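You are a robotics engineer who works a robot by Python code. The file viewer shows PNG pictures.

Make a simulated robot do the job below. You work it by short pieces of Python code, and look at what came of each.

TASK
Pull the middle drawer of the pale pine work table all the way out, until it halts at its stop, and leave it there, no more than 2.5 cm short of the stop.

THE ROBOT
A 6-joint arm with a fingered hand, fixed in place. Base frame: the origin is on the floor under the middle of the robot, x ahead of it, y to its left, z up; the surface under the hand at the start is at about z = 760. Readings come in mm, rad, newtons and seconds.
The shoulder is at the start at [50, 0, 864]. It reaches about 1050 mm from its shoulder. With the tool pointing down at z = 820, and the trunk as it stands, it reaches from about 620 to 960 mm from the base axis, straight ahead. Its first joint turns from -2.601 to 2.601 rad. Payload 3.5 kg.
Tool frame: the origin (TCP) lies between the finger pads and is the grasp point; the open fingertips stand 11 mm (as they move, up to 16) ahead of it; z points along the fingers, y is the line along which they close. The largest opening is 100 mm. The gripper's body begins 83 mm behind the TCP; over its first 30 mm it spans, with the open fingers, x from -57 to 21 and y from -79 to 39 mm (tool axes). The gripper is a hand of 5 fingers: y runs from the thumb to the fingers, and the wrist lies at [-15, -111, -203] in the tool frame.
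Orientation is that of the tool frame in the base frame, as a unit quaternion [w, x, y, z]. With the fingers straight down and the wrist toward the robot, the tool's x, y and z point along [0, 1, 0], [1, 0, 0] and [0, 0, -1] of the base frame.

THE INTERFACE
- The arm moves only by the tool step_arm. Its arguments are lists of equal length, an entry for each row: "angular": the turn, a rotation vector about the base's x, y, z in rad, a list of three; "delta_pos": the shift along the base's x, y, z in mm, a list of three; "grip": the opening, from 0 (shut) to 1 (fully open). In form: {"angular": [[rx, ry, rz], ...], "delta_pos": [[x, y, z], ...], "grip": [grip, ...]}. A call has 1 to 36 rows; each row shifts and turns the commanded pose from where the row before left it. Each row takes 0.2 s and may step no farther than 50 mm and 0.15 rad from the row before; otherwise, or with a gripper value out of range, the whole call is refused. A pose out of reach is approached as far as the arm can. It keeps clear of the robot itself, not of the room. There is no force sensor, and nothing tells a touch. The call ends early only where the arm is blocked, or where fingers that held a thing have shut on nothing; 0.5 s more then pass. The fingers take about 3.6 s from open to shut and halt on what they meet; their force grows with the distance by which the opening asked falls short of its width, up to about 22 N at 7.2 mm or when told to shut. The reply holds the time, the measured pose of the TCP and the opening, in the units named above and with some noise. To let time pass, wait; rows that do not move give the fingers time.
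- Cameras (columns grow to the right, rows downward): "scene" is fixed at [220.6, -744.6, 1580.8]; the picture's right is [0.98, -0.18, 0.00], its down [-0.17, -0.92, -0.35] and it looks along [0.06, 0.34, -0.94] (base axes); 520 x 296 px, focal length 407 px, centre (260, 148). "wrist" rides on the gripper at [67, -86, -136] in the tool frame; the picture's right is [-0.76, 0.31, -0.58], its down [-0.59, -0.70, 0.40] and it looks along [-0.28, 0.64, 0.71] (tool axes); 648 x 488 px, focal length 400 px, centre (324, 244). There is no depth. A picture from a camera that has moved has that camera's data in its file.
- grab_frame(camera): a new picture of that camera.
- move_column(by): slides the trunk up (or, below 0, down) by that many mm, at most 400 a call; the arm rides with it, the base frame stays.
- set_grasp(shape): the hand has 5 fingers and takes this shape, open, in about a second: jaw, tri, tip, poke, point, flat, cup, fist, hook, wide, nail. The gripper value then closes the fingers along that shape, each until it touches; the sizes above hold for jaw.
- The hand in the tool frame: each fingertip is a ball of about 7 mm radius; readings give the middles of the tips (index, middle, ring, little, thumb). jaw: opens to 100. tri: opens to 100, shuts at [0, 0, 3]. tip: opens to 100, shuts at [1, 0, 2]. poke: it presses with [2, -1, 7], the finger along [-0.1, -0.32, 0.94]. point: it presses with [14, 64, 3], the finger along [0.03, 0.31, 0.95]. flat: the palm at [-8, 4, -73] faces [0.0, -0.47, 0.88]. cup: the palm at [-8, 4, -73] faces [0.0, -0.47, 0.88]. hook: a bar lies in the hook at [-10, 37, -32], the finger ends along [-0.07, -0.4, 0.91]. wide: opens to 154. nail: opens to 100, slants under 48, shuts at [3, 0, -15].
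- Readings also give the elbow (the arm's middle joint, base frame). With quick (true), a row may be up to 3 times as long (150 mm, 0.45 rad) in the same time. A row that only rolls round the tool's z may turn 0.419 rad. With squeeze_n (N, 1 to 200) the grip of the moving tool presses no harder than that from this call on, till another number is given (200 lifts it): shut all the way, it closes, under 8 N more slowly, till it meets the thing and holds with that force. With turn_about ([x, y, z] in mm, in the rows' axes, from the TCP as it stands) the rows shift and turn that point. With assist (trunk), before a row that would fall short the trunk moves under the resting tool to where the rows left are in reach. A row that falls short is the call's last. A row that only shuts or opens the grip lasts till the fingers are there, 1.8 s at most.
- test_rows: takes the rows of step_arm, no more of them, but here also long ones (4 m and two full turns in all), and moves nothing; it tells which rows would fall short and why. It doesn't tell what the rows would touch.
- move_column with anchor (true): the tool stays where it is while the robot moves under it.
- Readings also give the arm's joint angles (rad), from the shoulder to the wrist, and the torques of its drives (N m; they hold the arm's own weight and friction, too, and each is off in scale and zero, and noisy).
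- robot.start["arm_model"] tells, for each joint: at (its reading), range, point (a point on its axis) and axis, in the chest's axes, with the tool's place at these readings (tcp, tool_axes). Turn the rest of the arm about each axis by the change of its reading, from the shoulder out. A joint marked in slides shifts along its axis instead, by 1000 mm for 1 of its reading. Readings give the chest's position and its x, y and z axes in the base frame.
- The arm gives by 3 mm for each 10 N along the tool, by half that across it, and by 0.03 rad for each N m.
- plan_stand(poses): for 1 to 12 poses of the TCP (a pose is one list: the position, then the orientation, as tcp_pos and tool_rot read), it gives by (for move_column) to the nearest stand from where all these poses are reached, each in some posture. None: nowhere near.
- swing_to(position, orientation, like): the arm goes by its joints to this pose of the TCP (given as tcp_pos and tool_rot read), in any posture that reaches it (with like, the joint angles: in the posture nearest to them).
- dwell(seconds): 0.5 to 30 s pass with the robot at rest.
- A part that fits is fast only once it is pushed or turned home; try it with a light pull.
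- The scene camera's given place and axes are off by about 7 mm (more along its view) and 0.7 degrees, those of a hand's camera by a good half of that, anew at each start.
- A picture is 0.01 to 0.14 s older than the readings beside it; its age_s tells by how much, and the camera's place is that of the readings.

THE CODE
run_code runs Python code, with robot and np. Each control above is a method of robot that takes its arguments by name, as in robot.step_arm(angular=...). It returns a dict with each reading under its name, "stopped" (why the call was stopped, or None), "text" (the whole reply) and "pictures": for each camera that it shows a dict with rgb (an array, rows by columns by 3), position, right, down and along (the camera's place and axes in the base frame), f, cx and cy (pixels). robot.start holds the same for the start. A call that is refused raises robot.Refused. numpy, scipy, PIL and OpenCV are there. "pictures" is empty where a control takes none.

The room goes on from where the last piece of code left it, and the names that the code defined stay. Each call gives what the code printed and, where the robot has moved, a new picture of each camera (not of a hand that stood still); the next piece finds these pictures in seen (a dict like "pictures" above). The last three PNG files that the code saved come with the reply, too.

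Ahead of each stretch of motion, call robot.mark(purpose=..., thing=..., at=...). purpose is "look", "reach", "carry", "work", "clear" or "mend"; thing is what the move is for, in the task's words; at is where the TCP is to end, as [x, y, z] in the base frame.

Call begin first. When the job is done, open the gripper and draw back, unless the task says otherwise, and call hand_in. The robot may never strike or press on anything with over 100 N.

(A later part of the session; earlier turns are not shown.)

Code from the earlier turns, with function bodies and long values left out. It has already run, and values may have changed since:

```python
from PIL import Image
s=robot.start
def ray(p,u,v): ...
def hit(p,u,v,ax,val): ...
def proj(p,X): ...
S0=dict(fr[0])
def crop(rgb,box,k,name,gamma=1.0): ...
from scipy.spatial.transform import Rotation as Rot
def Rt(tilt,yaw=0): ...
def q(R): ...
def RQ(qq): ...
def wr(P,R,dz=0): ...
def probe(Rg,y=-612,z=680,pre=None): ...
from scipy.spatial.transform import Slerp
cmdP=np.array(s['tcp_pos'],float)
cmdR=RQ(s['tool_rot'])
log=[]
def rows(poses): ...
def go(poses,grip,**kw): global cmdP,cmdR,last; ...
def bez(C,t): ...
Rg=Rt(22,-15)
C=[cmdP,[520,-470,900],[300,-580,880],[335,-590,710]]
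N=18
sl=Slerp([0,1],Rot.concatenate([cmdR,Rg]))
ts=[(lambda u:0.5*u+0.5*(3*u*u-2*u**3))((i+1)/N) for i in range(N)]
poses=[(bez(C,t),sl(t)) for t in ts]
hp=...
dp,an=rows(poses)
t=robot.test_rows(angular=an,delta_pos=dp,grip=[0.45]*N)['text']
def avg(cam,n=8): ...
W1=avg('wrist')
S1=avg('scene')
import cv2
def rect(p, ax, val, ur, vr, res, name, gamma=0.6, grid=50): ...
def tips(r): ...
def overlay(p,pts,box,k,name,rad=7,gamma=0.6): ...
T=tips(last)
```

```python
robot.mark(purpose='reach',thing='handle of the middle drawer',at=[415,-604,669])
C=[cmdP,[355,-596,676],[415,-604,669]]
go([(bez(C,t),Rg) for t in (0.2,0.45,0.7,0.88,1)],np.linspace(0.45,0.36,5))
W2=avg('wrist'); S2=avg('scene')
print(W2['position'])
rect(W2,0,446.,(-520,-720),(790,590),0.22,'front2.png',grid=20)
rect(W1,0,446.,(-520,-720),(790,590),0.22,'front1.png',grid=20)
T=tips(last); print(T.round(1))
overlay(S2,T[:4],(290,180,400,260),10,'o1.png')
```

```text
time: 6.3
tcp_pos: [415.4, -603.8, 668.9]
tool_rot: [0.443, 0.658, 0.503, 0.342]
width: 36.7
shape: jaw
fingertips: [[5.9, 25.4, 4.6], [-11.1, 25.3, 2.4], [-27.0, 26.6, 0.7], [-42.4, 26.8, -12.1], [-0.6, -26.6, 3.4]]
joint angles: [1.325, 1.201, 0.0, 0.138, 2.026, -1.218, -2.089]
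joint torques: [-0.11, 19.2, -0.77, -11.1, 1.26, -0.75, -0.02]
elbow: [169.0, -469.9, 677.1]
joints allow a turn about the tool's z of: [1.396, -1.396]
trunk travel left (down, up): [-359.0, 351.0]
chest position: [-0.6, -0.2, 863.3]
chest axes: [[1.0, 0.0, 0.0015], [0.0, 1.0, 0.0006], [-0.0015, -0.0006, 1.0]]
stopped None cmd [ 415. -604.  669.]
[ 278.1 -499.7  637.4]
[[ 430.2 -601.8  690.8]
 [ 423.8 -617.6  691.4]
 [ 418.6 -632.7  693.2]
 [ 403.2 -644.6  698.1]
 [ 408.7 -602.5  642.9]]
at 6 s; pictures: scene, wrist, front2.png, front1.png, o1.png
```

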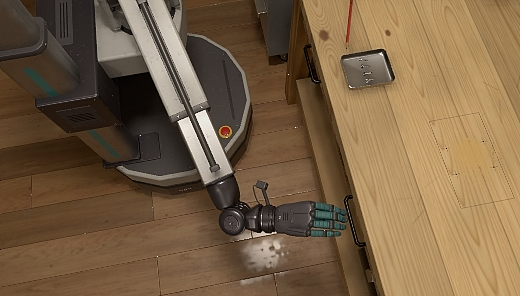

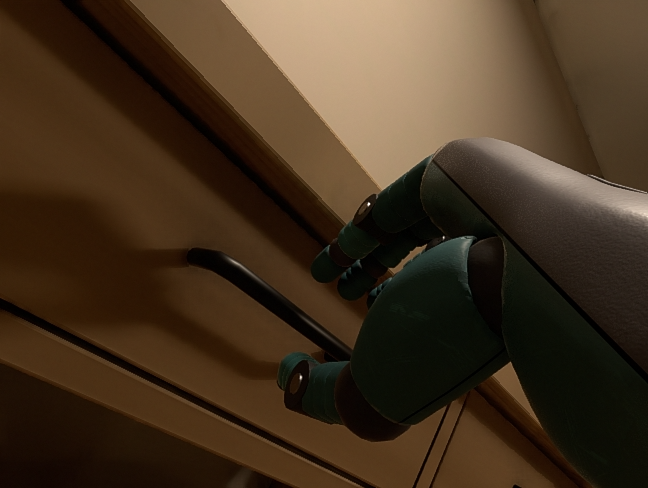

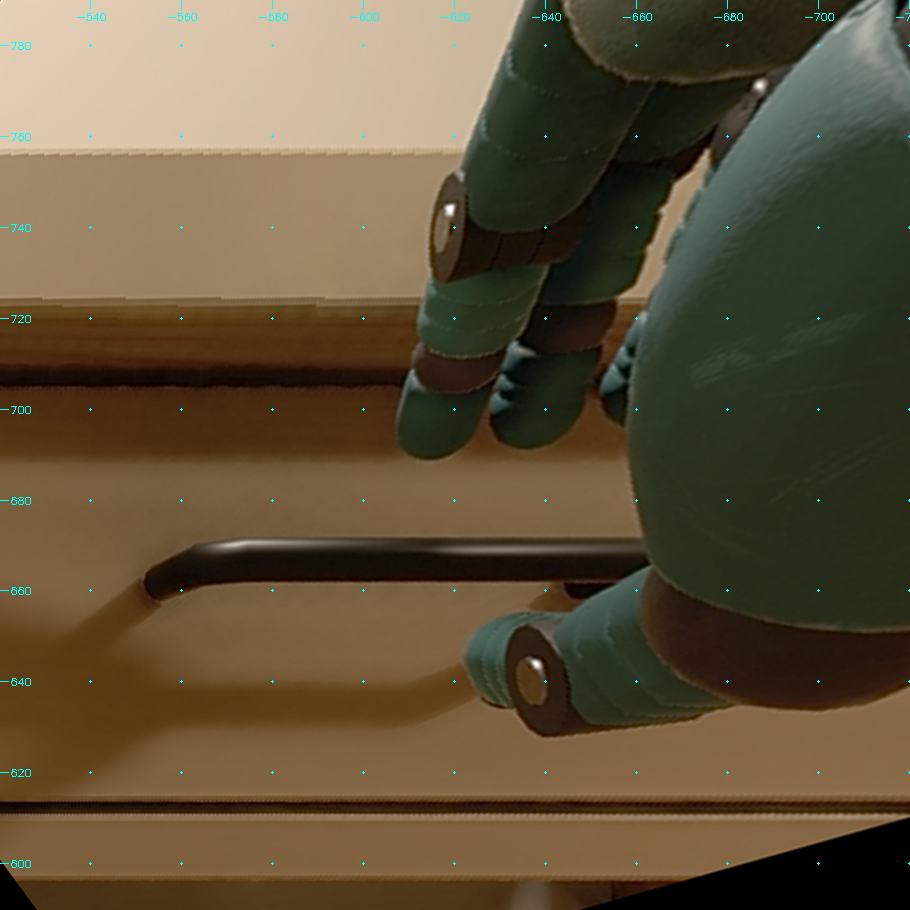

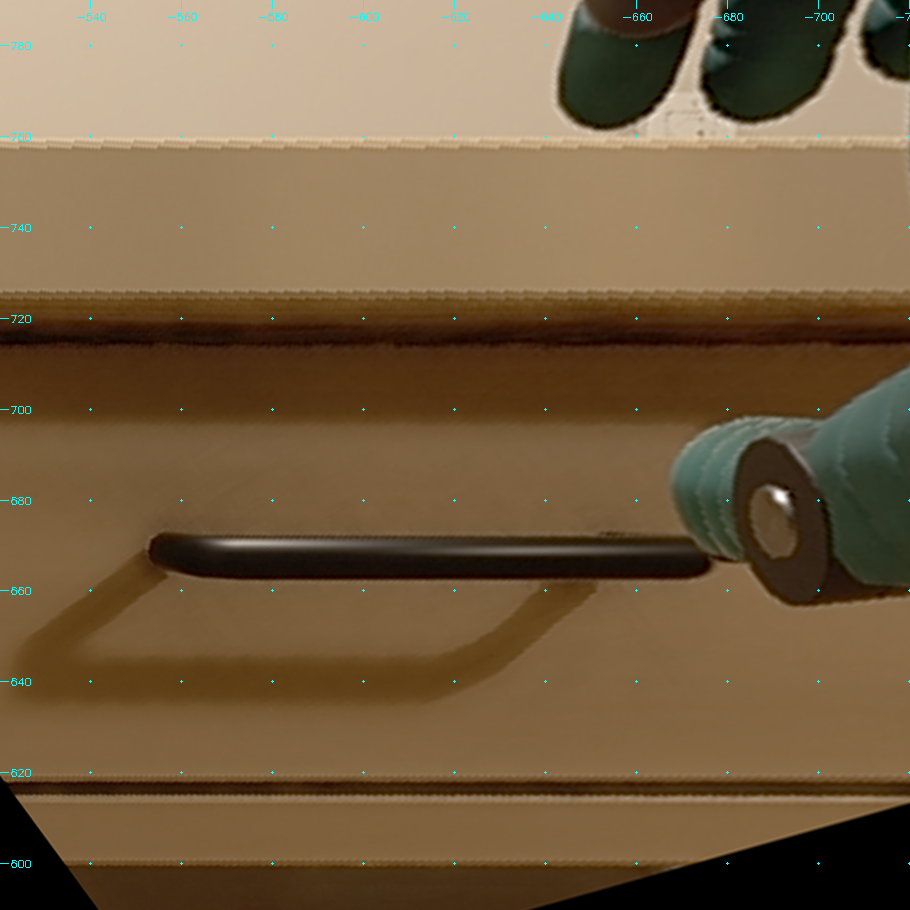

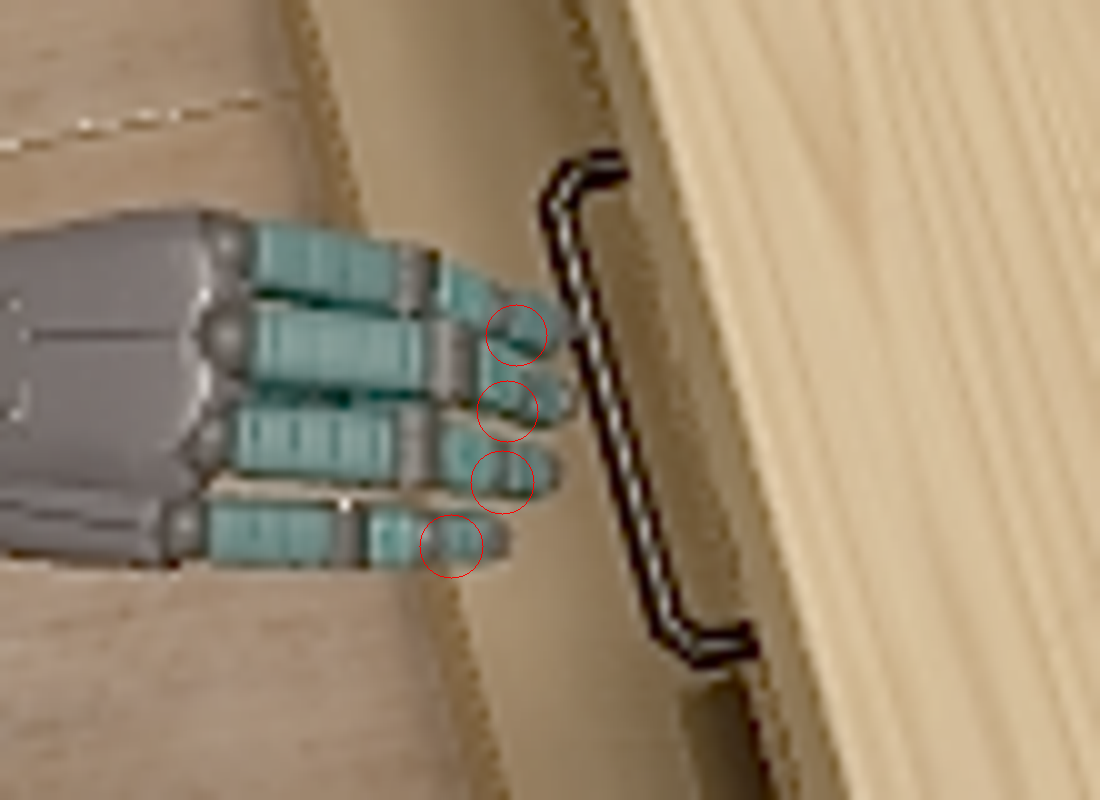

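```python
G=np.array([454,-607,664.5])
robot.mark(purpose='reach',thing='handle of the middle drawer',at=list(G))
p0=cmdP.copy()
go([(p0+(G-p0)*t,Rg) for t in (0.25,0.55,0.82,1,1)],[0.36,0.33,0.3,0.27,0.0])
W3=avg('wrist'); S3=avg('scene')
T=tips(last); print(T.round(1))
crop(W3['rgb'],(180,170,460,440),4,'w.png',0.55)
overlay(S3,T[:4],(290,180,400,260),10,'o1.png')
```

```text
time: 9.6
tcp_pos: [456.2, -607.7, 663.3]
tool_rot: [0.444, 0.657, 0.504, 0.342]
width: 0.0
shape: jaw
fingertips: [[7.8, 3.3, 1.1], [-9.6, 2.0, 2.9], [-27.4, 9.1, 0.4], [-42.4, 1.1, -13.2], [0.6, -4.8, 1.8]]
joint angles: [1.258, 1.203, 0.0, 0.154, 2.061, -1.164, -2.119]
joint torques: [1.04, 21.11, -0.8, -15.44, 1.61, -1.54, 0.1]
elbow: [202.5, -471.5, 673.5]
joints allow a turn about the tool's z of: [1.396, -1.396]
trunk travel left (down, up): [-359.0, 351.0]
chest position: [-0.2, -0.4, 863.3]
chest axes: [[1.0, 0.0001, 0.001], [-0.0001, 1.0, 0.0008], [-0.001, -0.0008, 1.0]]
stopped None cmd [ 454.  -607.   664.5]
[[ 460.4 -600.7  666. ]
 [ 457.  -617.9  664.1]
 [ 452.8 -635.2  671.5]
 [ 433.8 -645.6  669.1]
 [ 456.2 -607.1  658.2]]
at 10 s; pictures: scene, wrist, w.png, o1.png
```

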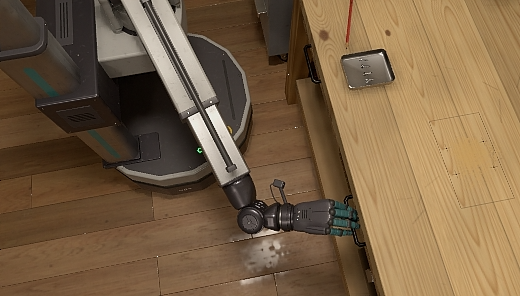

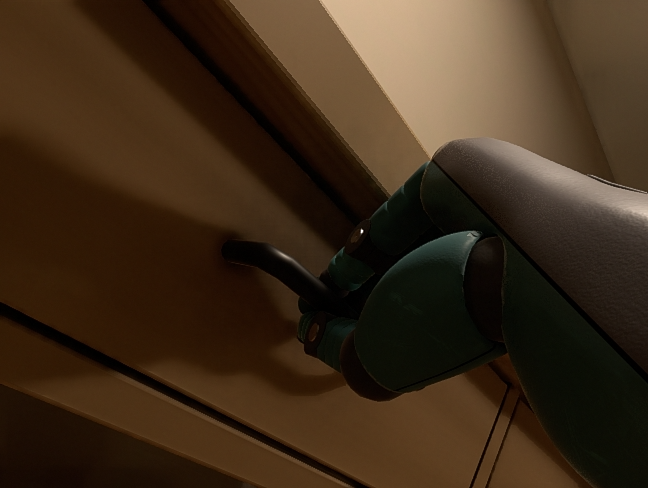

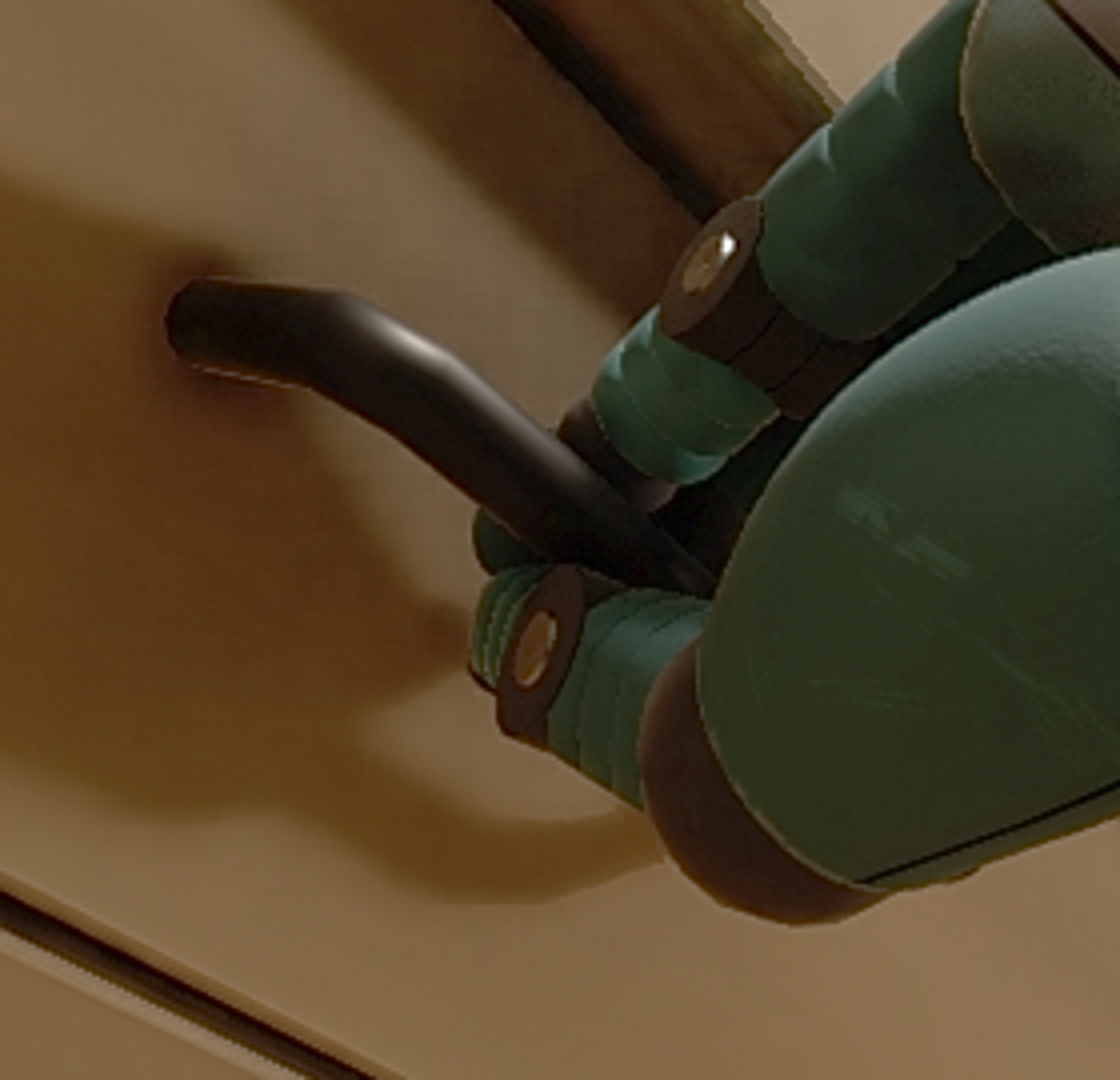

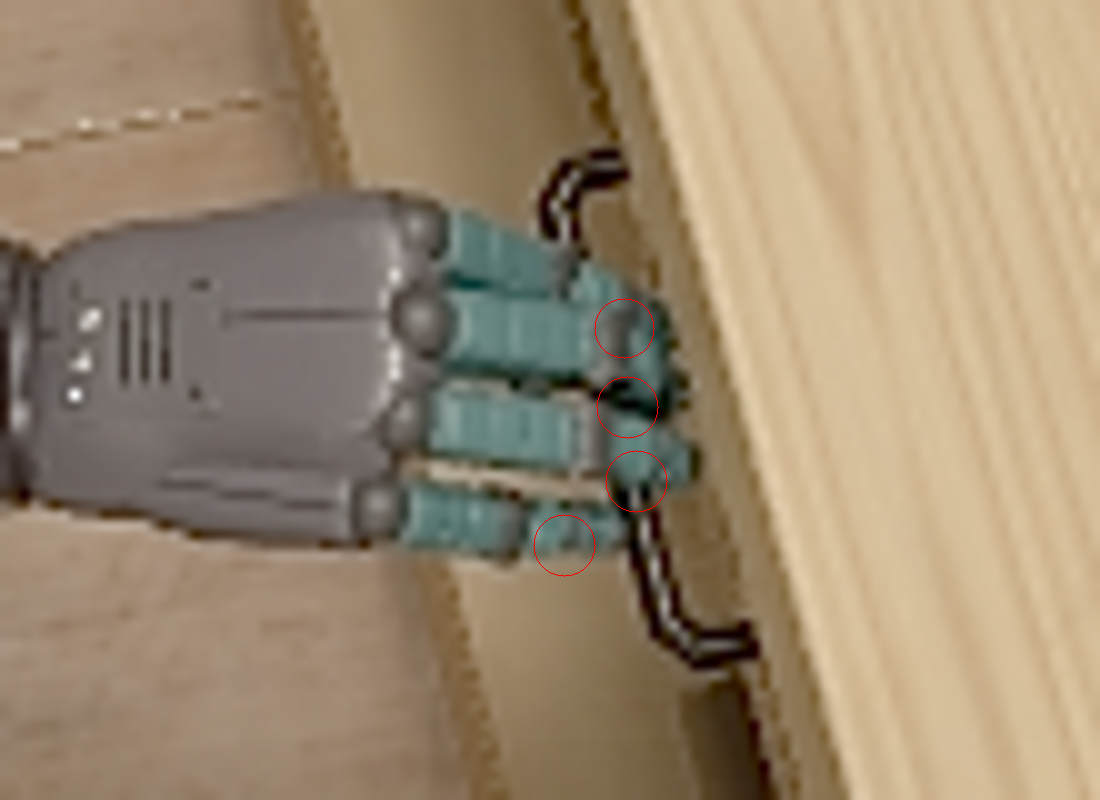

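```python
robot.mark(purpose='work',thing='middle drawer',at=[120,-607,664])
def pull(xs):
    r=go([(np.array([x,-607.3,664.0]),Rg) for x in xs],0.0)
    lag=r['tcp_pos'][0]-xs[-1]
    print('>>> lag',round(lag,1),'tau1',r['joint torques'][0]); return r,lag
r,lag=pull([450,444,438])
if lag<8 and not r['stopped']:
    r,lag=pull([430,418,404,390,376,362,348,335,323,313,305])
```

```text
time: 10.7
tcp_pos: [440.9, -606.4, 663.2]
tool_rot: [0.444, 0.658, 0.504, 0.341]
width: 0.0
shape: jaw
fingertips: [[4.7, 2.8, 1.0], [-12.1, 0.7, 3.9], [-26.9, 7.7, 0.0], [-42.4, 1.1, -13.2], [-1.3, -4.8, 1.9]]
joint angles: [1.285, 1.199, 0.0, 0.148, 2.046, -1.189, -2.11]
joint torques: [2.17, 21.04, -0.73, -8.01, 2.04, 0.25, -0.07]
elbow: [188.2, -469.8, 670.4]
joints allow a turn about the tool's z of: [1.396, -1.396]
trunk travel left (down, up): [-359.0, 351.0]
chest position: [-0.4, 0.1, 863.3]
chest axes: [[1.0, 0.0, 0.0012], [0.0, 1.0, 0.0003], [-0.0012, -0.0003, 1.0]]
stopped None cmd [ 438.  -607.3  664. ]
>>> lag 2.9 tau1 2.17
time: 13.2
tcp_pos: [306.8, -606.4, 662.2]
tool_rot: [0.444, 0.658, 0.504, 0.341]
width: 0.0
shape: jaw
fingertips: [[7.1, 2.8, 2.3], [-9.5, 2.0, 4.0], [-26.7, 9.5, -0.3], [-43.3, 1.0, -13.4], [0.0, -3.7, 3.0]]
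joint angles: [1.515, 1.185, 0.0, 0.127, 1.939, -1.389, -2.032]
joint torques: [1.36, 19.87, -0.8, -11.69, 1.95, -0.6, 0.08]
elbow: [75.1, -466.8, 671.6]
joints allow a turn about the tool's z of: [1.396, -1.222]
trunk travel left (down, up): [-359.0, 351.0]
chest position: [-0.6, -0.3, 863.3]
chest axes: [[1.0, 0.0, 0.0014], [0.0, 1.0, 0.0007], [-0.0014, -0.0007, 1.0]]
stopped None cmd [ 305.  -607.3  664. ]
>>> lag 1.8 tau1 1.36
at 13 s; pictures: scene, wrist
```

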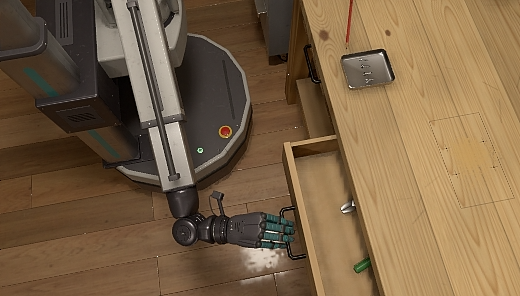

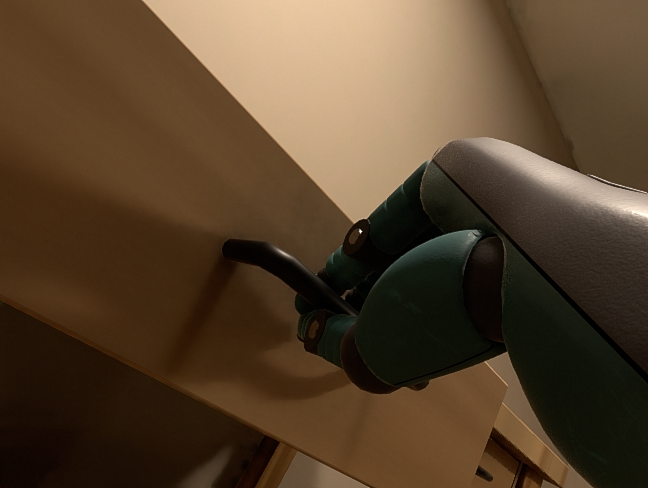

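```python
rect(seen['wrist'],0,483.,(-800,-1500),(850,500),0.7,'front.png')
x=305.
while x>90:
    r=robot.step_arm(angular=[[0,0,0]]*2,delta_pos=[[-9,0,0]]*2,grip=[0,0]); x-=18
    last=r; log.append(r); cmdP=np.array([x,-607.3,664.0])
    lag=r['tcp_pos'][0]-x
    print(r['time'],x,r['tcp_pos'],'lag',round(lag,1),r['joint torques'],r['width'],r['fingertips'][0],r['fingertips'][4],r['stopped'])
    if r['stopped']:
        cmdP=np.array(r['tcp_pos']); cmdR=RQ(r['tool_rot']); break
    if lag>5 or r['joint torques'][0]>7 or r['width']>3: break
```

```text
13.9 287.0 [288.5, -605.4, 661.6] lag 1.5 [1.85, 20.96, -0.69, -8.93, 2.14, 0.17, 0.08] 0.0 [5.3, 3.0, 0.7] [0.0, -3.7, 3.0] None
14.8 269.0 [271.2, -607.4, 663.1] lag 2.2 [1.53, 20.9, -0.71, -9.29, 2.19, 0.04, 0.08] 0.0 [7.1, 2.9, 1.1] [0.0, -3.7, 3.0] None
15.6 251.0 [252.0, -607.4, 662.3] lag 1.0 [1.79, 21.11, -0.51, -7.97, 2.45, 0.52, 0.01] 0.0 [7.1, 2.9, 1.1] [0.0, -3.7, 3.0] None
16.5 233.0 [235.7, -606.3, 663.3] lag 2.7 [1.43, 19.99, -0.84, -10.53, 1.72, -0.45, 0.09] 0.0 [7.1, 2.9, 1.1] [-0.3, -4.8, 2.6] None
17.3 215.0 [217.1, -607.4, 663.9] lag 2.1 [1.04, 19.95, -0.64, -10.53, 1.96, -0.35, 0.12] 0.0 [7.1, 2.9, 1.1] [-0.3, -4.8, 2.6] None
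18.0 197.0 [199.0, -607.6, 663.7] lag 2.0 [1.22, 20.48, -0.82, -10.69, 1.88, -0.36, 0.13] 0.0 [7.1, 2.9, 1.1] [-0.3, -4.8, 2.6] None
18.9 179.0 [183.1, -607.1, 663.2] lag 4.1 [2.16, 18.27, -0.64, -8.36, 1.72, 0.18, 0.06] 0.0 [5.8, 1.9, 0.4] [-0.5, -5.5, 2.8] None
19.7 161.0 [164.0, -606.6, 662.2] lag 3.0 [1.67, 19.73, -0.76, -11.93, 2.0, -0.61, 0.15] 0.0 [6.3, 3.0, 1.0] [-0.6, -5.3, 2.7] None
20.5 143.0 [144.8, -607.1, 663.2] lag 1.8 [1.16, 20.64, -0.54, -9.86, 1.92, -0.31, 0.17] 0.0 [6.3, 3.0, 1.0] [-0.6, -5.3, 2.7] None
21.3 125.0 [128.6, -606.8, 661.8] lag 3.6 [1.41, 18.51, -0.84, -8.34, 1.09, 0.03, 0.13] 0.0 [6.3, 3.0, 1.0] [0.7, -3.1, 2.8] None
22.1 107.0 [116.1, -607.2, 662.2] lag 9.1 [7.68, 19.23, -0.79, -3.51, 1.93, 0.95, -0.03] 0.0 [5.4, 4.8, 0.3] [-0.3, -2.9, 3.2] None
at 22 s; pictures: scene, wrist, front.png
```

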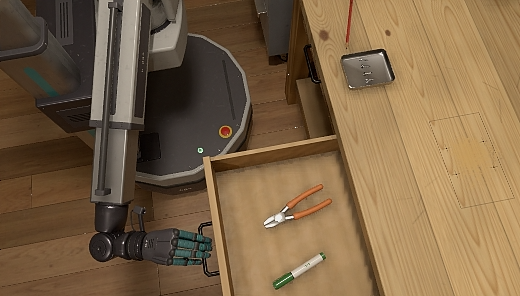

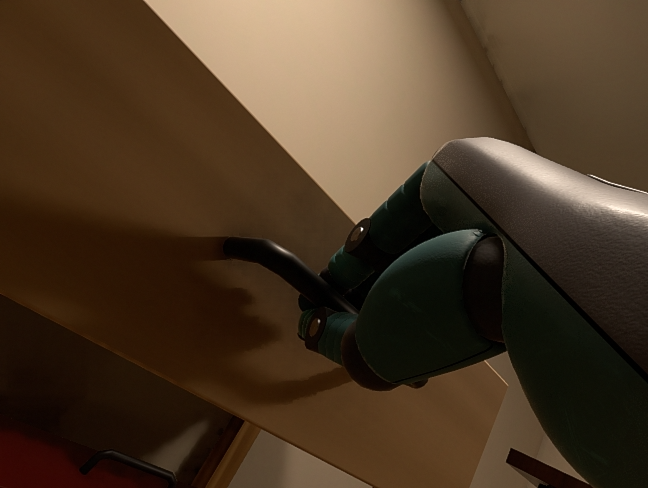

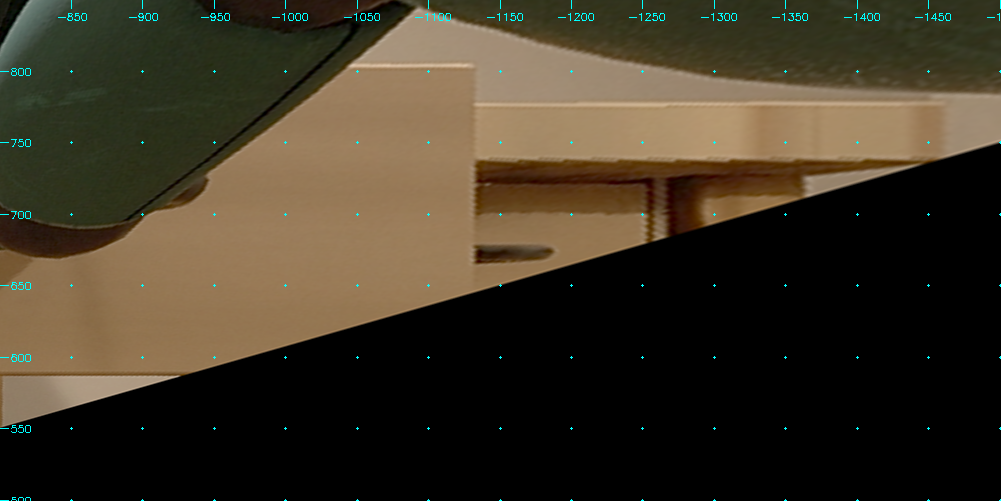

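```python
from scipy.ndimage import map_coordinates
def profile(p,z=720.,xr=(100,200),yr=(-520,-440)):
    xs=np.arange(xr[0],xr[1],0.25); ys=np.arange(yr[0],yr[1],1.0)
    U,V=np.meshgrid(xs,ys); X=np.stack([U,V,np.full_like(U,z)],-1)
    d=X-p['position']; zz=d@p['along']
    mu=p['cx']+p['f']*(d@p['right'])/zz-0.5; mv=p['cy']+p['f']*(d@p['down'])/zz-0.5
    return xs,map_coordinates(p['rgb'].astype(float).mean(2),[mv,mu],order=1).mean(0)
def front_x(p):
    xs,pr=profile(p); g=np.gradient(np.convolve(pr,np.ones(9)/9,'same'))[10:-10]; xs=xs[10:-10]
    return xs[g.argmax()],xs[g.argmin()]
S4=avg('scene'); print('front edges',front_x(S4))
robot.mark(purpose='work',thing='middle drawer',at=[98,-607,664])
r,lag=pull([102.5,98])
S5=avg('scene'); print('front edges',front_x(S5))
```

```text
front edges (np.float64(149.25), np.float64(164.5))
time: 22.7
tcp_pos: [113.6, -607.8, 661.0]
tool_rot: [0.44, 0.656, 0.509, 0.342]
width: 0.0
shape: jaw
fingertips: [[5.9, 5.5, 2.8], [-5.5, 4.6, 5.9], [-27.4, 12.0, 2.4], [-41.4, 2.4, -12.9], [1.1, -3.4, 2.9]]
joint angles: [1.854, 1.199, 0.0, 0.15, 1.801, -1.691, -1.925]
joint torques: [15.67, 21.78, -0.56, 2.17, 3.18, 1.95, -0.1]
elbow: [-86.3, -476.9, 671.6]
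joints allow a turn about the tool's z of: [1.571, -0.698]
trunk travel left (down, up): [-359.0, 351.0]
chest position: [0.7, -0.1, 863.4]
chest axes: [[1.0, 0.0012, -0.0004], [-0.0012, 1.0, 0.0004], [0.0004, -0.0004, 1.0]]
stopped None cmd [  98.  -607.3  664. ]
>>> lag 15.6 tau1 15.67
front edges (np.float64(149.25), np.float64(164.5))
at 23 s; pictures: scene, wrist
```

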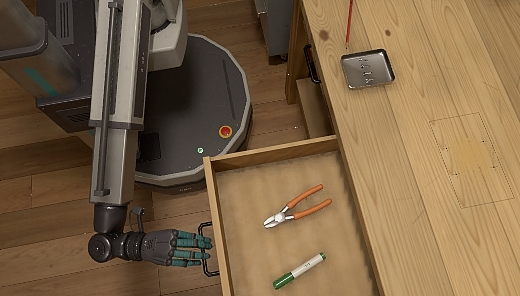

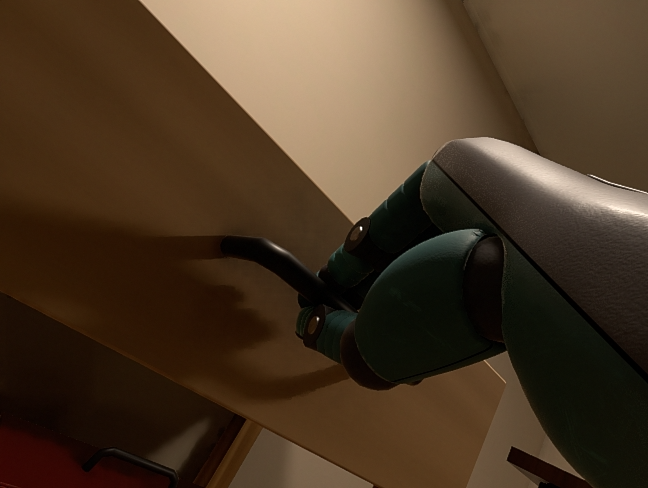

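```python
rel=[(np.array([106,-607.3,664.]),Rg),(np.array([113,-607.3,664.5]),Rg),(np.array([113,-607.3,664.5]),Rg)]
C=[[113,-607.3,664.5],[65,-606,667],[62,-606,675],[45,-606,760]]
ret=[(bez(C,t),Rt(22+12*t*t,-15)) for t in (0.07,0.17,0.3,0.45,0.6,0.74,0.86,0.95,1.0)]
for p,rr in ret: print(p.round(),(p+rr.apply([[5.9,25.4,4.6],[-0.6,-26.6,3.4]])).round().tolist(),wr(p,rr))
dp,an=rows(rel+ret); g=[0,0,0.38]+[0.38]*len(ret)
t=robot.test_rows(angular=an,delta_pos=dp,grip=g)['text']; print(t)
if 'would fall short' not in t:
    robot.mark(purpose='clear',thing='middle drawer',at=[45,-606,760])
    r=go(rel,g[:3])
    if r['width']>30 and not r['stopped']:
        r=go(ret,0.38)
    S6=avg('scene'); print('front edges',front_x(S6))
```

```text
[ 104. -607.  665.] [[118.0, -605.0, 687.0], [97.0, -606.0, 639.0]] (630, 97, -21, 107)
[  92. -607.  667.] [[107.0, -605.0, 688.0], [85.0, -606.0, 641.0]] (632, 98, -21, 108)
[  80. -606.  670.] [[96.0, -604.0, 692.0], [73.0, -605.0, 644.0]] (633, 99, -20, 109)
[  70. -606.  678.] [[86.0, -604.0, 699.0], [62.0, -605.0, 652.0]] (631, 99, -19, 110)
[  62. -606.  690.] [[79.0, -604.0, 711.0], [54.0, -604.0, 665.0]] (628, 99, -17, 111)
[  56. -606.  708.] [[74.0, -605.0, 728.0], [47.0, -604.0, 683.0]] (623, 98, -15, 112)
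[  51. -606.  729.] [[69.0, -605.0, 748.0], [41.0, -604.0, 704.0]] (617, 98, -12, 112)
[  47. -606.  748.] [[66.0, -605.0, 767.0], [36.0, -604.0, 724.0]] (614, 98, -9, 112)
[  45. -606.  760.] [[64.0, -605.0, 778.0], [33.0, -603.0, 736.0]] (612, 98, -8, 112)
would fall short: row 8, 9, 10, 11, 12 (row 8: the arm would meet the robot's body; short by 14.0 mm and 0.035 rad; no clear posture reaches the last pose from here; it does with the tool turned by [-0.14, -0.157, -0.157] rad about the base axes; with assist the robot looks for a place from which the rows are in reach)
fingertips at the last pose, as now bent (base frame): [[52.0, -602.0, 763.0], [52.0, -614.0, 760.0], [46.0, -635.0, 768.0], [25.0, -644.0, 768.0], [47.0, -605.0, 755.0]]
at 23 s; pictures: scene, wrist
```

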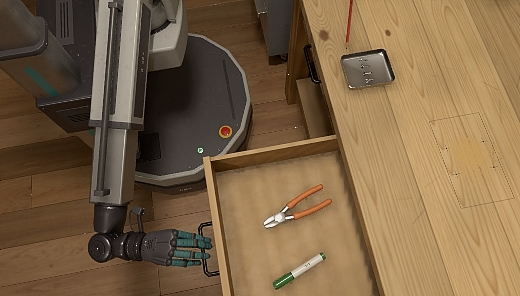

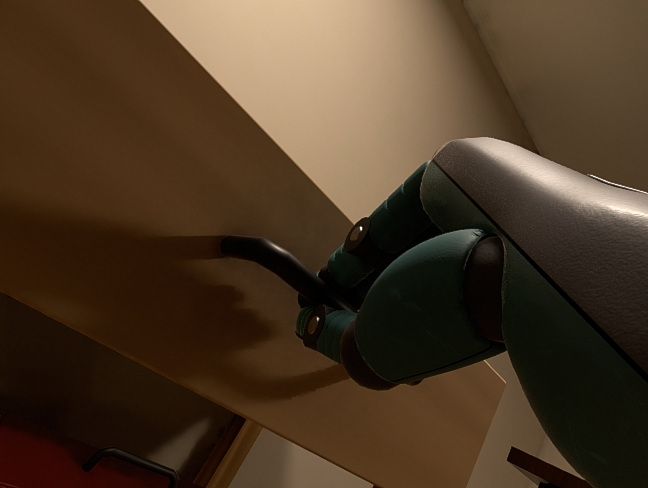

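```python
pts=[(105,-607,665,22),(93,-607,667,22),(82,-608,673,22),(76,-610,688,23),(72,-613,712,25),(67,-617,740,27),(62,-621,768,29),(58,-624,790,31),(56,-625,802,32)]
ret=[(np.array(p[:3],float),Rt(p[3],-15)) for p in pts]
for p,rr in ret: print(p.round(),(p+rr.apply([[5.9,25.4,4.6],[-0.6,-26.6,3.4]])).round().tolist(),wr(p,rr))
dp,an=rows(rel+ret); g=[0,0,0.38]+[0.38,0.40,0.44,0.49,0.54,0.59,0.64,0.69,0.74]
t=robot.test_rows(angular=an,delta_pos=dp,grip=g)['text']; print(t)
if 'would fall short' not in t:
    robot.mark(purpose='clear',thing='middle drawer',at=[56,-625,802])
    r=go(rel,g[:3])
    if r['width']>30 and not r['stopped']:
        r=go(ret,g[3:])
    S6=avg('scene'); print('front edges',front_x(S6))
```

```text
[ 105. -607.  665.] [[120.0, -605.0, 687.0], [98.0, -606.0, 639.0]] (629, 97, -21, 107)
[  93. -607.  667.] [[108.0, -605.0, 689.0], [86.0, -606.0, 641.0]] (632, 98, -21, 108)
[  82. -608.  673.] [[97.0, -606.0, 695.0], [75.0, -607.0, 647.0]] (634, 99, -20, 109)
[  76. -610.  688.] [[91.0, -608.0, 710.0], [69.0, -609.0, 662.0]] (631, 99, -18, 110)
[  72. -613.  712.] [[88.0, -611.0, 733.0], [64.0, -611.0, 686.0]] (626, 98, -15, 110)
[  67. -617.  740.] [[84.0, -615.0, 761.0], [58.0, -615.0, 715.0]] (623, 97, -12, 110)
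[  62. -621.  768.] [[79.0, -620.0, 788.0], [52.0, -619.0, 743.0]] (622, 97, -9, 111)
[  58. -624.  790.] [[76.0, -623.0, 809.0], [47.0, -622.0, 765.0]] (622, 96, -6, 111)
[  56. -625.  802.] [[74.0, -624.0, 821.0], [45.0, -623.0, 778.0]] (622, 96, -4, 111)
would fall short: row 10, 11, 12 (row 10: the arm would meet the robot's body; short by 29.0 mm and 0.035 rad; the last pose is in reach with the trunk moved by 100.0 mm; with assist the robot looks for a place from which the rows are in reach)
fingertips at the last pose, as now bent (base frame): [[63.0, -621.0, 805.0], [63.0, -633.0, 802.0], [57.0, -654.0, 810.0], [36.0, -663.0, 810.0], [58.0, -624.0, 797.0]]
at 23 s; pictures: scene, wrist
```

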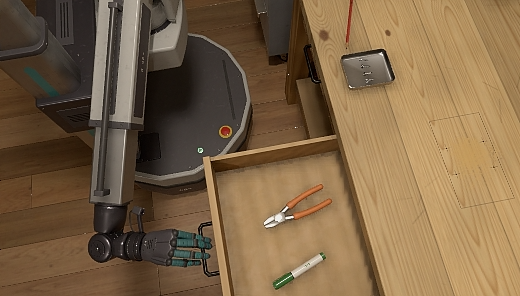

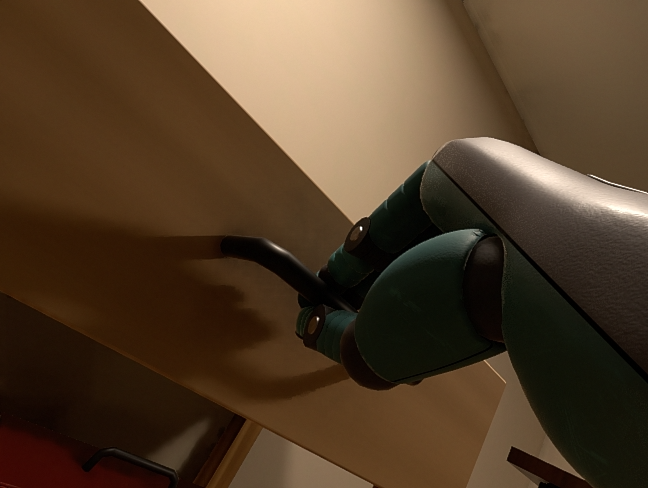

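```python
pts=[(105,-607,665,22),(93,-607,667,22),(82,-608,673,22),(77,-609,688,23),(76,-610,712,25),(76,-610,742,27),(76,-610,772,29),(76,-610,798,31),(76,-610,815,32),(76,-610,822,32)]
ret=[(np.array(p[:3],float),Rt(p[3],-15)) for p in pts]
dp,an=rows(rel+ret); g=[0,0,0.38]+[0.38,0.40,0.44,0.49,0.54,0.59,0.64,0.69,0.74,0.79]
t=robot.test_rows(angular=an,delta_pos=dp,grip=g)['text']; print(t)
if 'would fall short' not in t:
    robot.mark(purpose='clear',thing='middle drawer',at=[76,-610,822])
    r=go(rel,g[:3])
    if r['width']>30 and not r['stopped']:
        r=go(ret,g[3:])
    S6=avg('scene'); print('front edges',front_x(S6))
```

```text
would fall short: row 10, 11, 12, 13 (row 10: the arm would meet the robot's body; short by 18.0 mm and 0.017 rad; the last pose is in reach with the trunk moved by 100.0 mm; with assist the robot looks for a place from which the rows are in reach)
fingertips at the last pose, as now bent (base frame): [[83.0, -606.0, 825.0], [83.0, -618.0, 822.0], [77.0, -639.0, 830.0], [56.0, -648.0, 830.0], [78.0, -609.0, 817.0]]
at 23 s; pictures: scene, wrist
```

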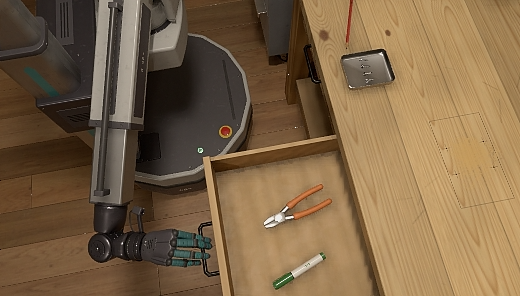

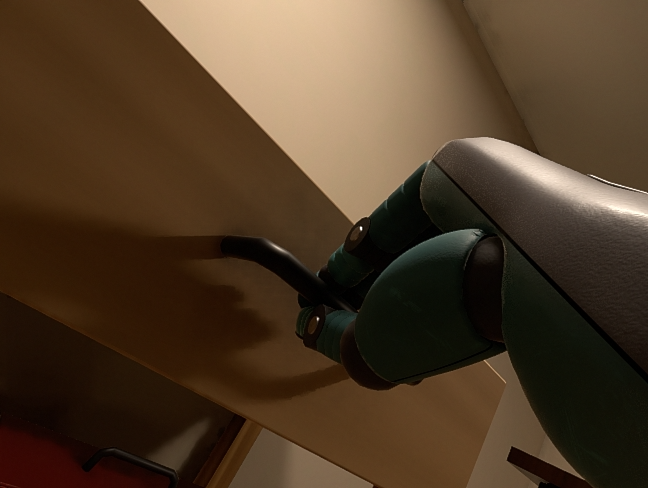

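```python
ok=None
for end in [(85,-640,800,28),(90,-660,805,28),(95,-680,810,28),(105,-690,815,28)]:
    base=[(105,-607,665,22),(93,-607,667,22),(83,-608,673,22),(79,-610,688,22)]
    a=np.array(base[-1],float); e=np.array(end,float)
    pts=base+[tuple(a+(e-a)*np.array([u**1.3,u**1.1,u,u])) for u in (0.18,0.4,0.62,0.8,0.93,1)]
    ret=[(np.array(p[:3],float),Rt(p[3],-15)) for p in pts]
    dp,an=rows(rel+ret)
    t=robot.test_rows(angular=an,delta_pos=dp,grip=g)['text']; print(end,t[:160])
    if 'would fall short' not in t: ok=end; break
if ok:
    robot.mark(purpose='clear',thing='middle drawer',at=list(ok[:3]))
    r=go(rel,g[:3])
    if r['width']>30 and not r['stopped']:
        r=go(ret,g[3:])
    S6=avg('scene'); print('front edges',front_x(S6))
```

```text
(85, -640, 800, 28) every row is in reach
fingertips at the last pose, as now bent (base frame): [[92.0, -635.0, 804.0], [91.0, -648.0, 801.0], [85.0, -669.0, 809.0], [65.0, -678.0
time: 25.0
tcp_pos: [112.6, -607.8, 663.9]
tool_rot: [0.443, 0.658, 0.504, 0.343]
width: 38.6
shape: jaw
fingertips: [[6.5, 26.0, 4.2], [-11.4, 25.4, 3.4], [-28.0, 26.9, -0.1], [-41.9, 27.5, -11.7], [0.1, -27.2, 3.1]]
joint angles: [1.85, 1.199, 0.0, 0.148, 1.81, -1.681, -1.923]
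joint torques: [-0.4, 19.37, -0.75, -10.93, 1.37, -0.57, 0.02]
elbow: [-86.4, -472.4, 669.6]
joints allow a turn about the tool's z of: [1.396, -0.698]
trunk travel left (down, up): [-359.0, 351.0]
chest position: [-1.9, -1.2, 863.7]
chest axes: [[1.0, 0.0, 0.0021], [0.0, 1.0, 0.0006], [-0.0021, -0.0006, 1.0]]
stopped None cmd [ 113.  -607.3  664.5]
time: 27.5
tcp_pos: [85.3, -640.5, 799.6]
tool_rot: [0.408, 0.679, 0.521, 0.316]
width: 79.8
shape: jaw
fingertips: [[6.5, 45.4, 3.0], [-11.1, 46.1, 3.5], [-27.9, 47.1, 0.8], [-42.6, 46.0, -16.8], [-0.3, -46.8, 2.4]]
joint angles: [1.88, 1.464, 0.0, 0.148, 1.721, -1.635, -1.667]
joint torques: [-0.15, 20.08, -0.58, -3.69, 1.65, -0.07, -0.06]
elbow: [-106.7, -501.2, 808.5]
joints allow a turn about the tool's z of: [3.665, 0.0]
trunk travel left (down, up): [-359.0, 351.0]
chest position: [-2.0, -1.3, 863.7]
chest axes: [[1.0, 0.0, 0.0022], [0.0, 1.0, 0.0007], [-0.0022, -0.0007, 1.0]]
stopped None cmd [  85. -640.  800.]
front edges (np.float64(149.25), np.float64(164.5))
at 27 s; pictures: scene, wrist
```

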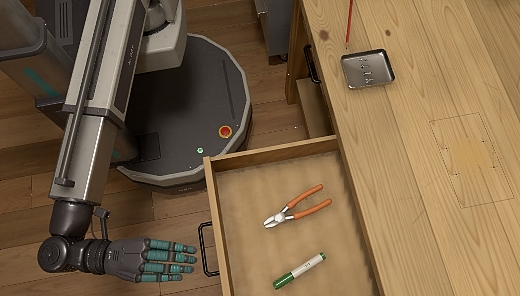

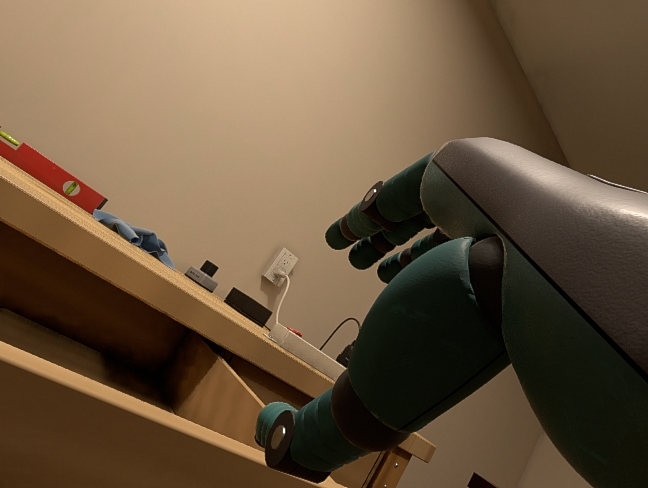

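```python
W7=avg('wrist'); S7=avg('scene'); print('front edges',front_x(S7))
crop(W7['rgb'],(0,200,330,488),4,'w.png',0.45)
for uv in [(192,333),(165,400),(220,357)]: print(hit(W7,*uv,1,-808).round())
d=np.abs(S7['rgb']-S0['rgb']).mean(2)
Image.fromarray(np.clip(d*5,0,255).astype(np.uint8)).resize((1040,592)).save('diff.png')
```

```text
front edges (np.float64(149.25), np.float64(164.5))
[ 572. -808.  706.]
[ 512. -808.  617.]
[ 449. -808.  713.]
at 27 s; pictures: w.png, diff.png
```

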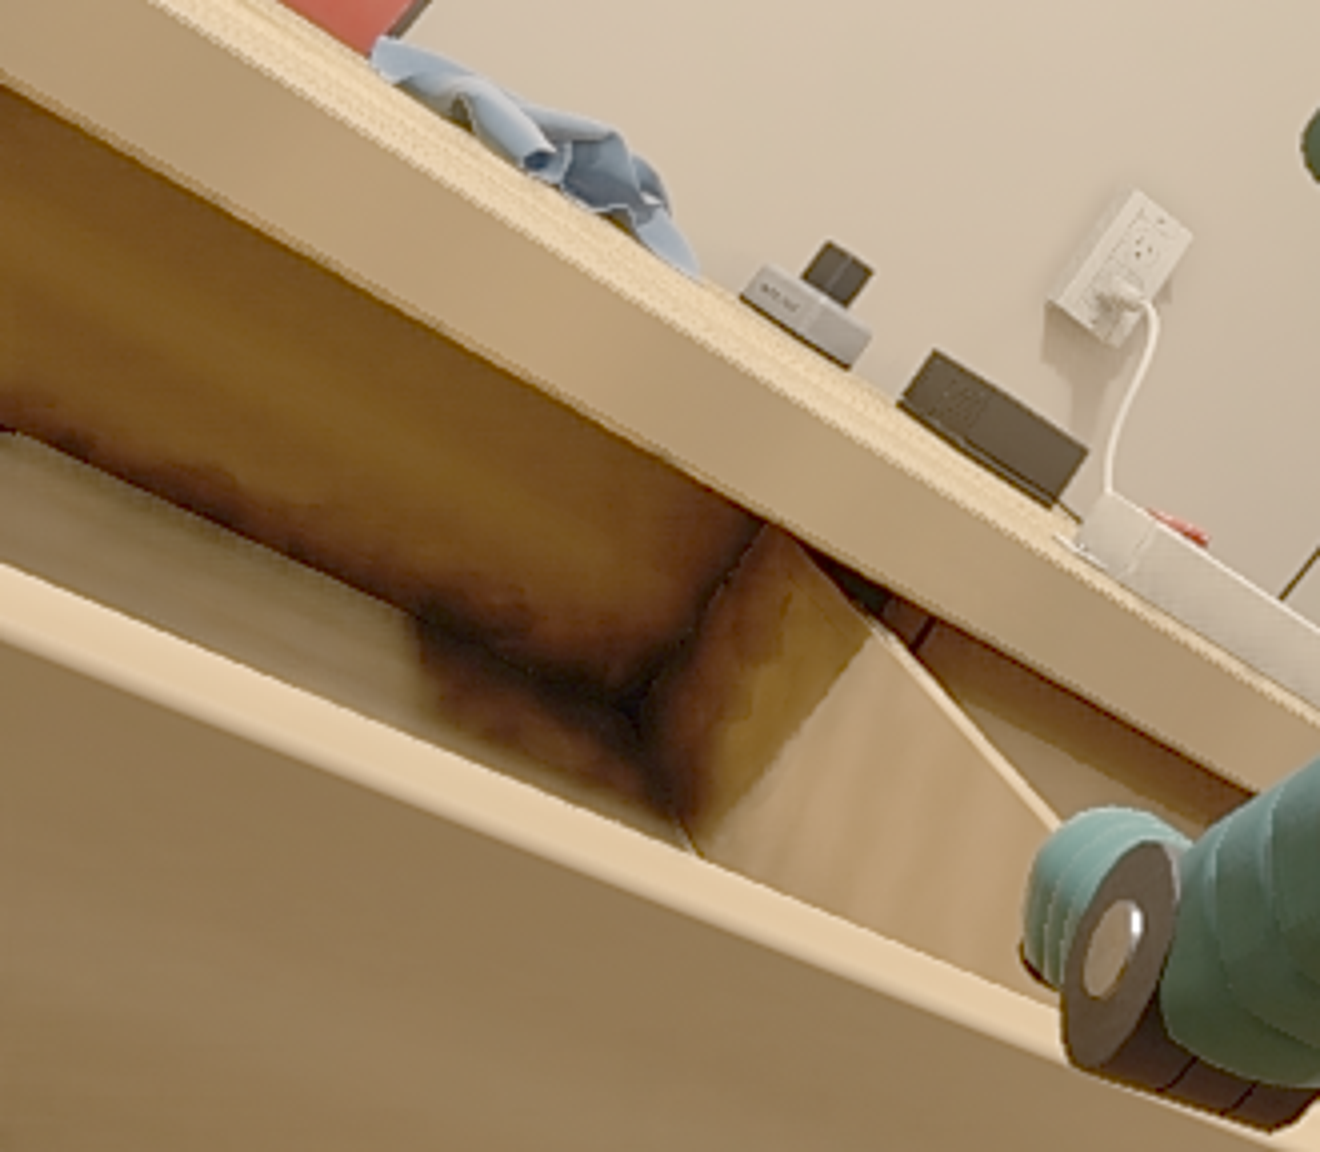

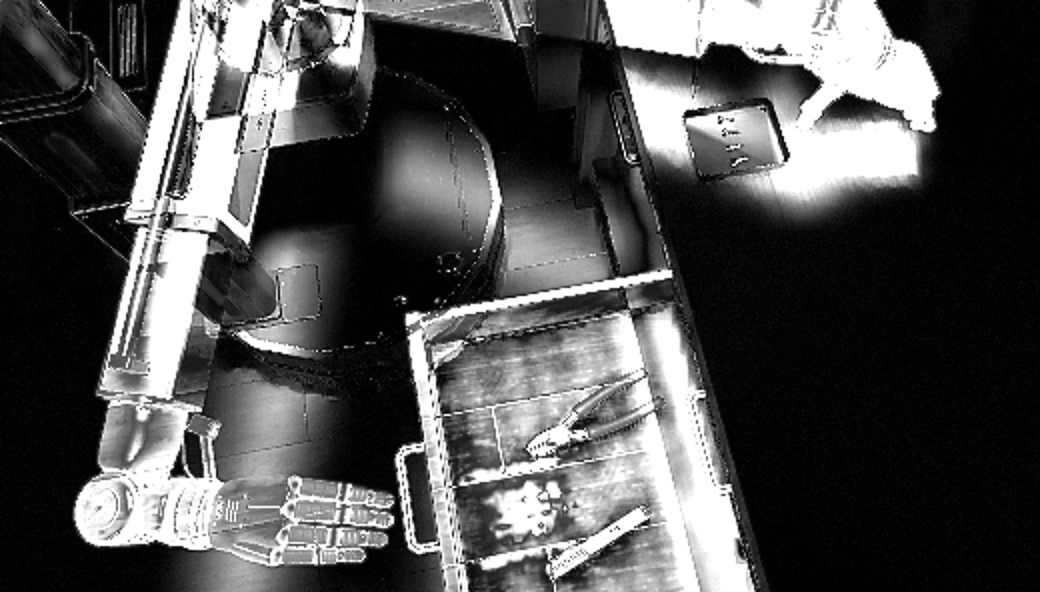

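Request:
hand_in()

```text
Handed in.
```

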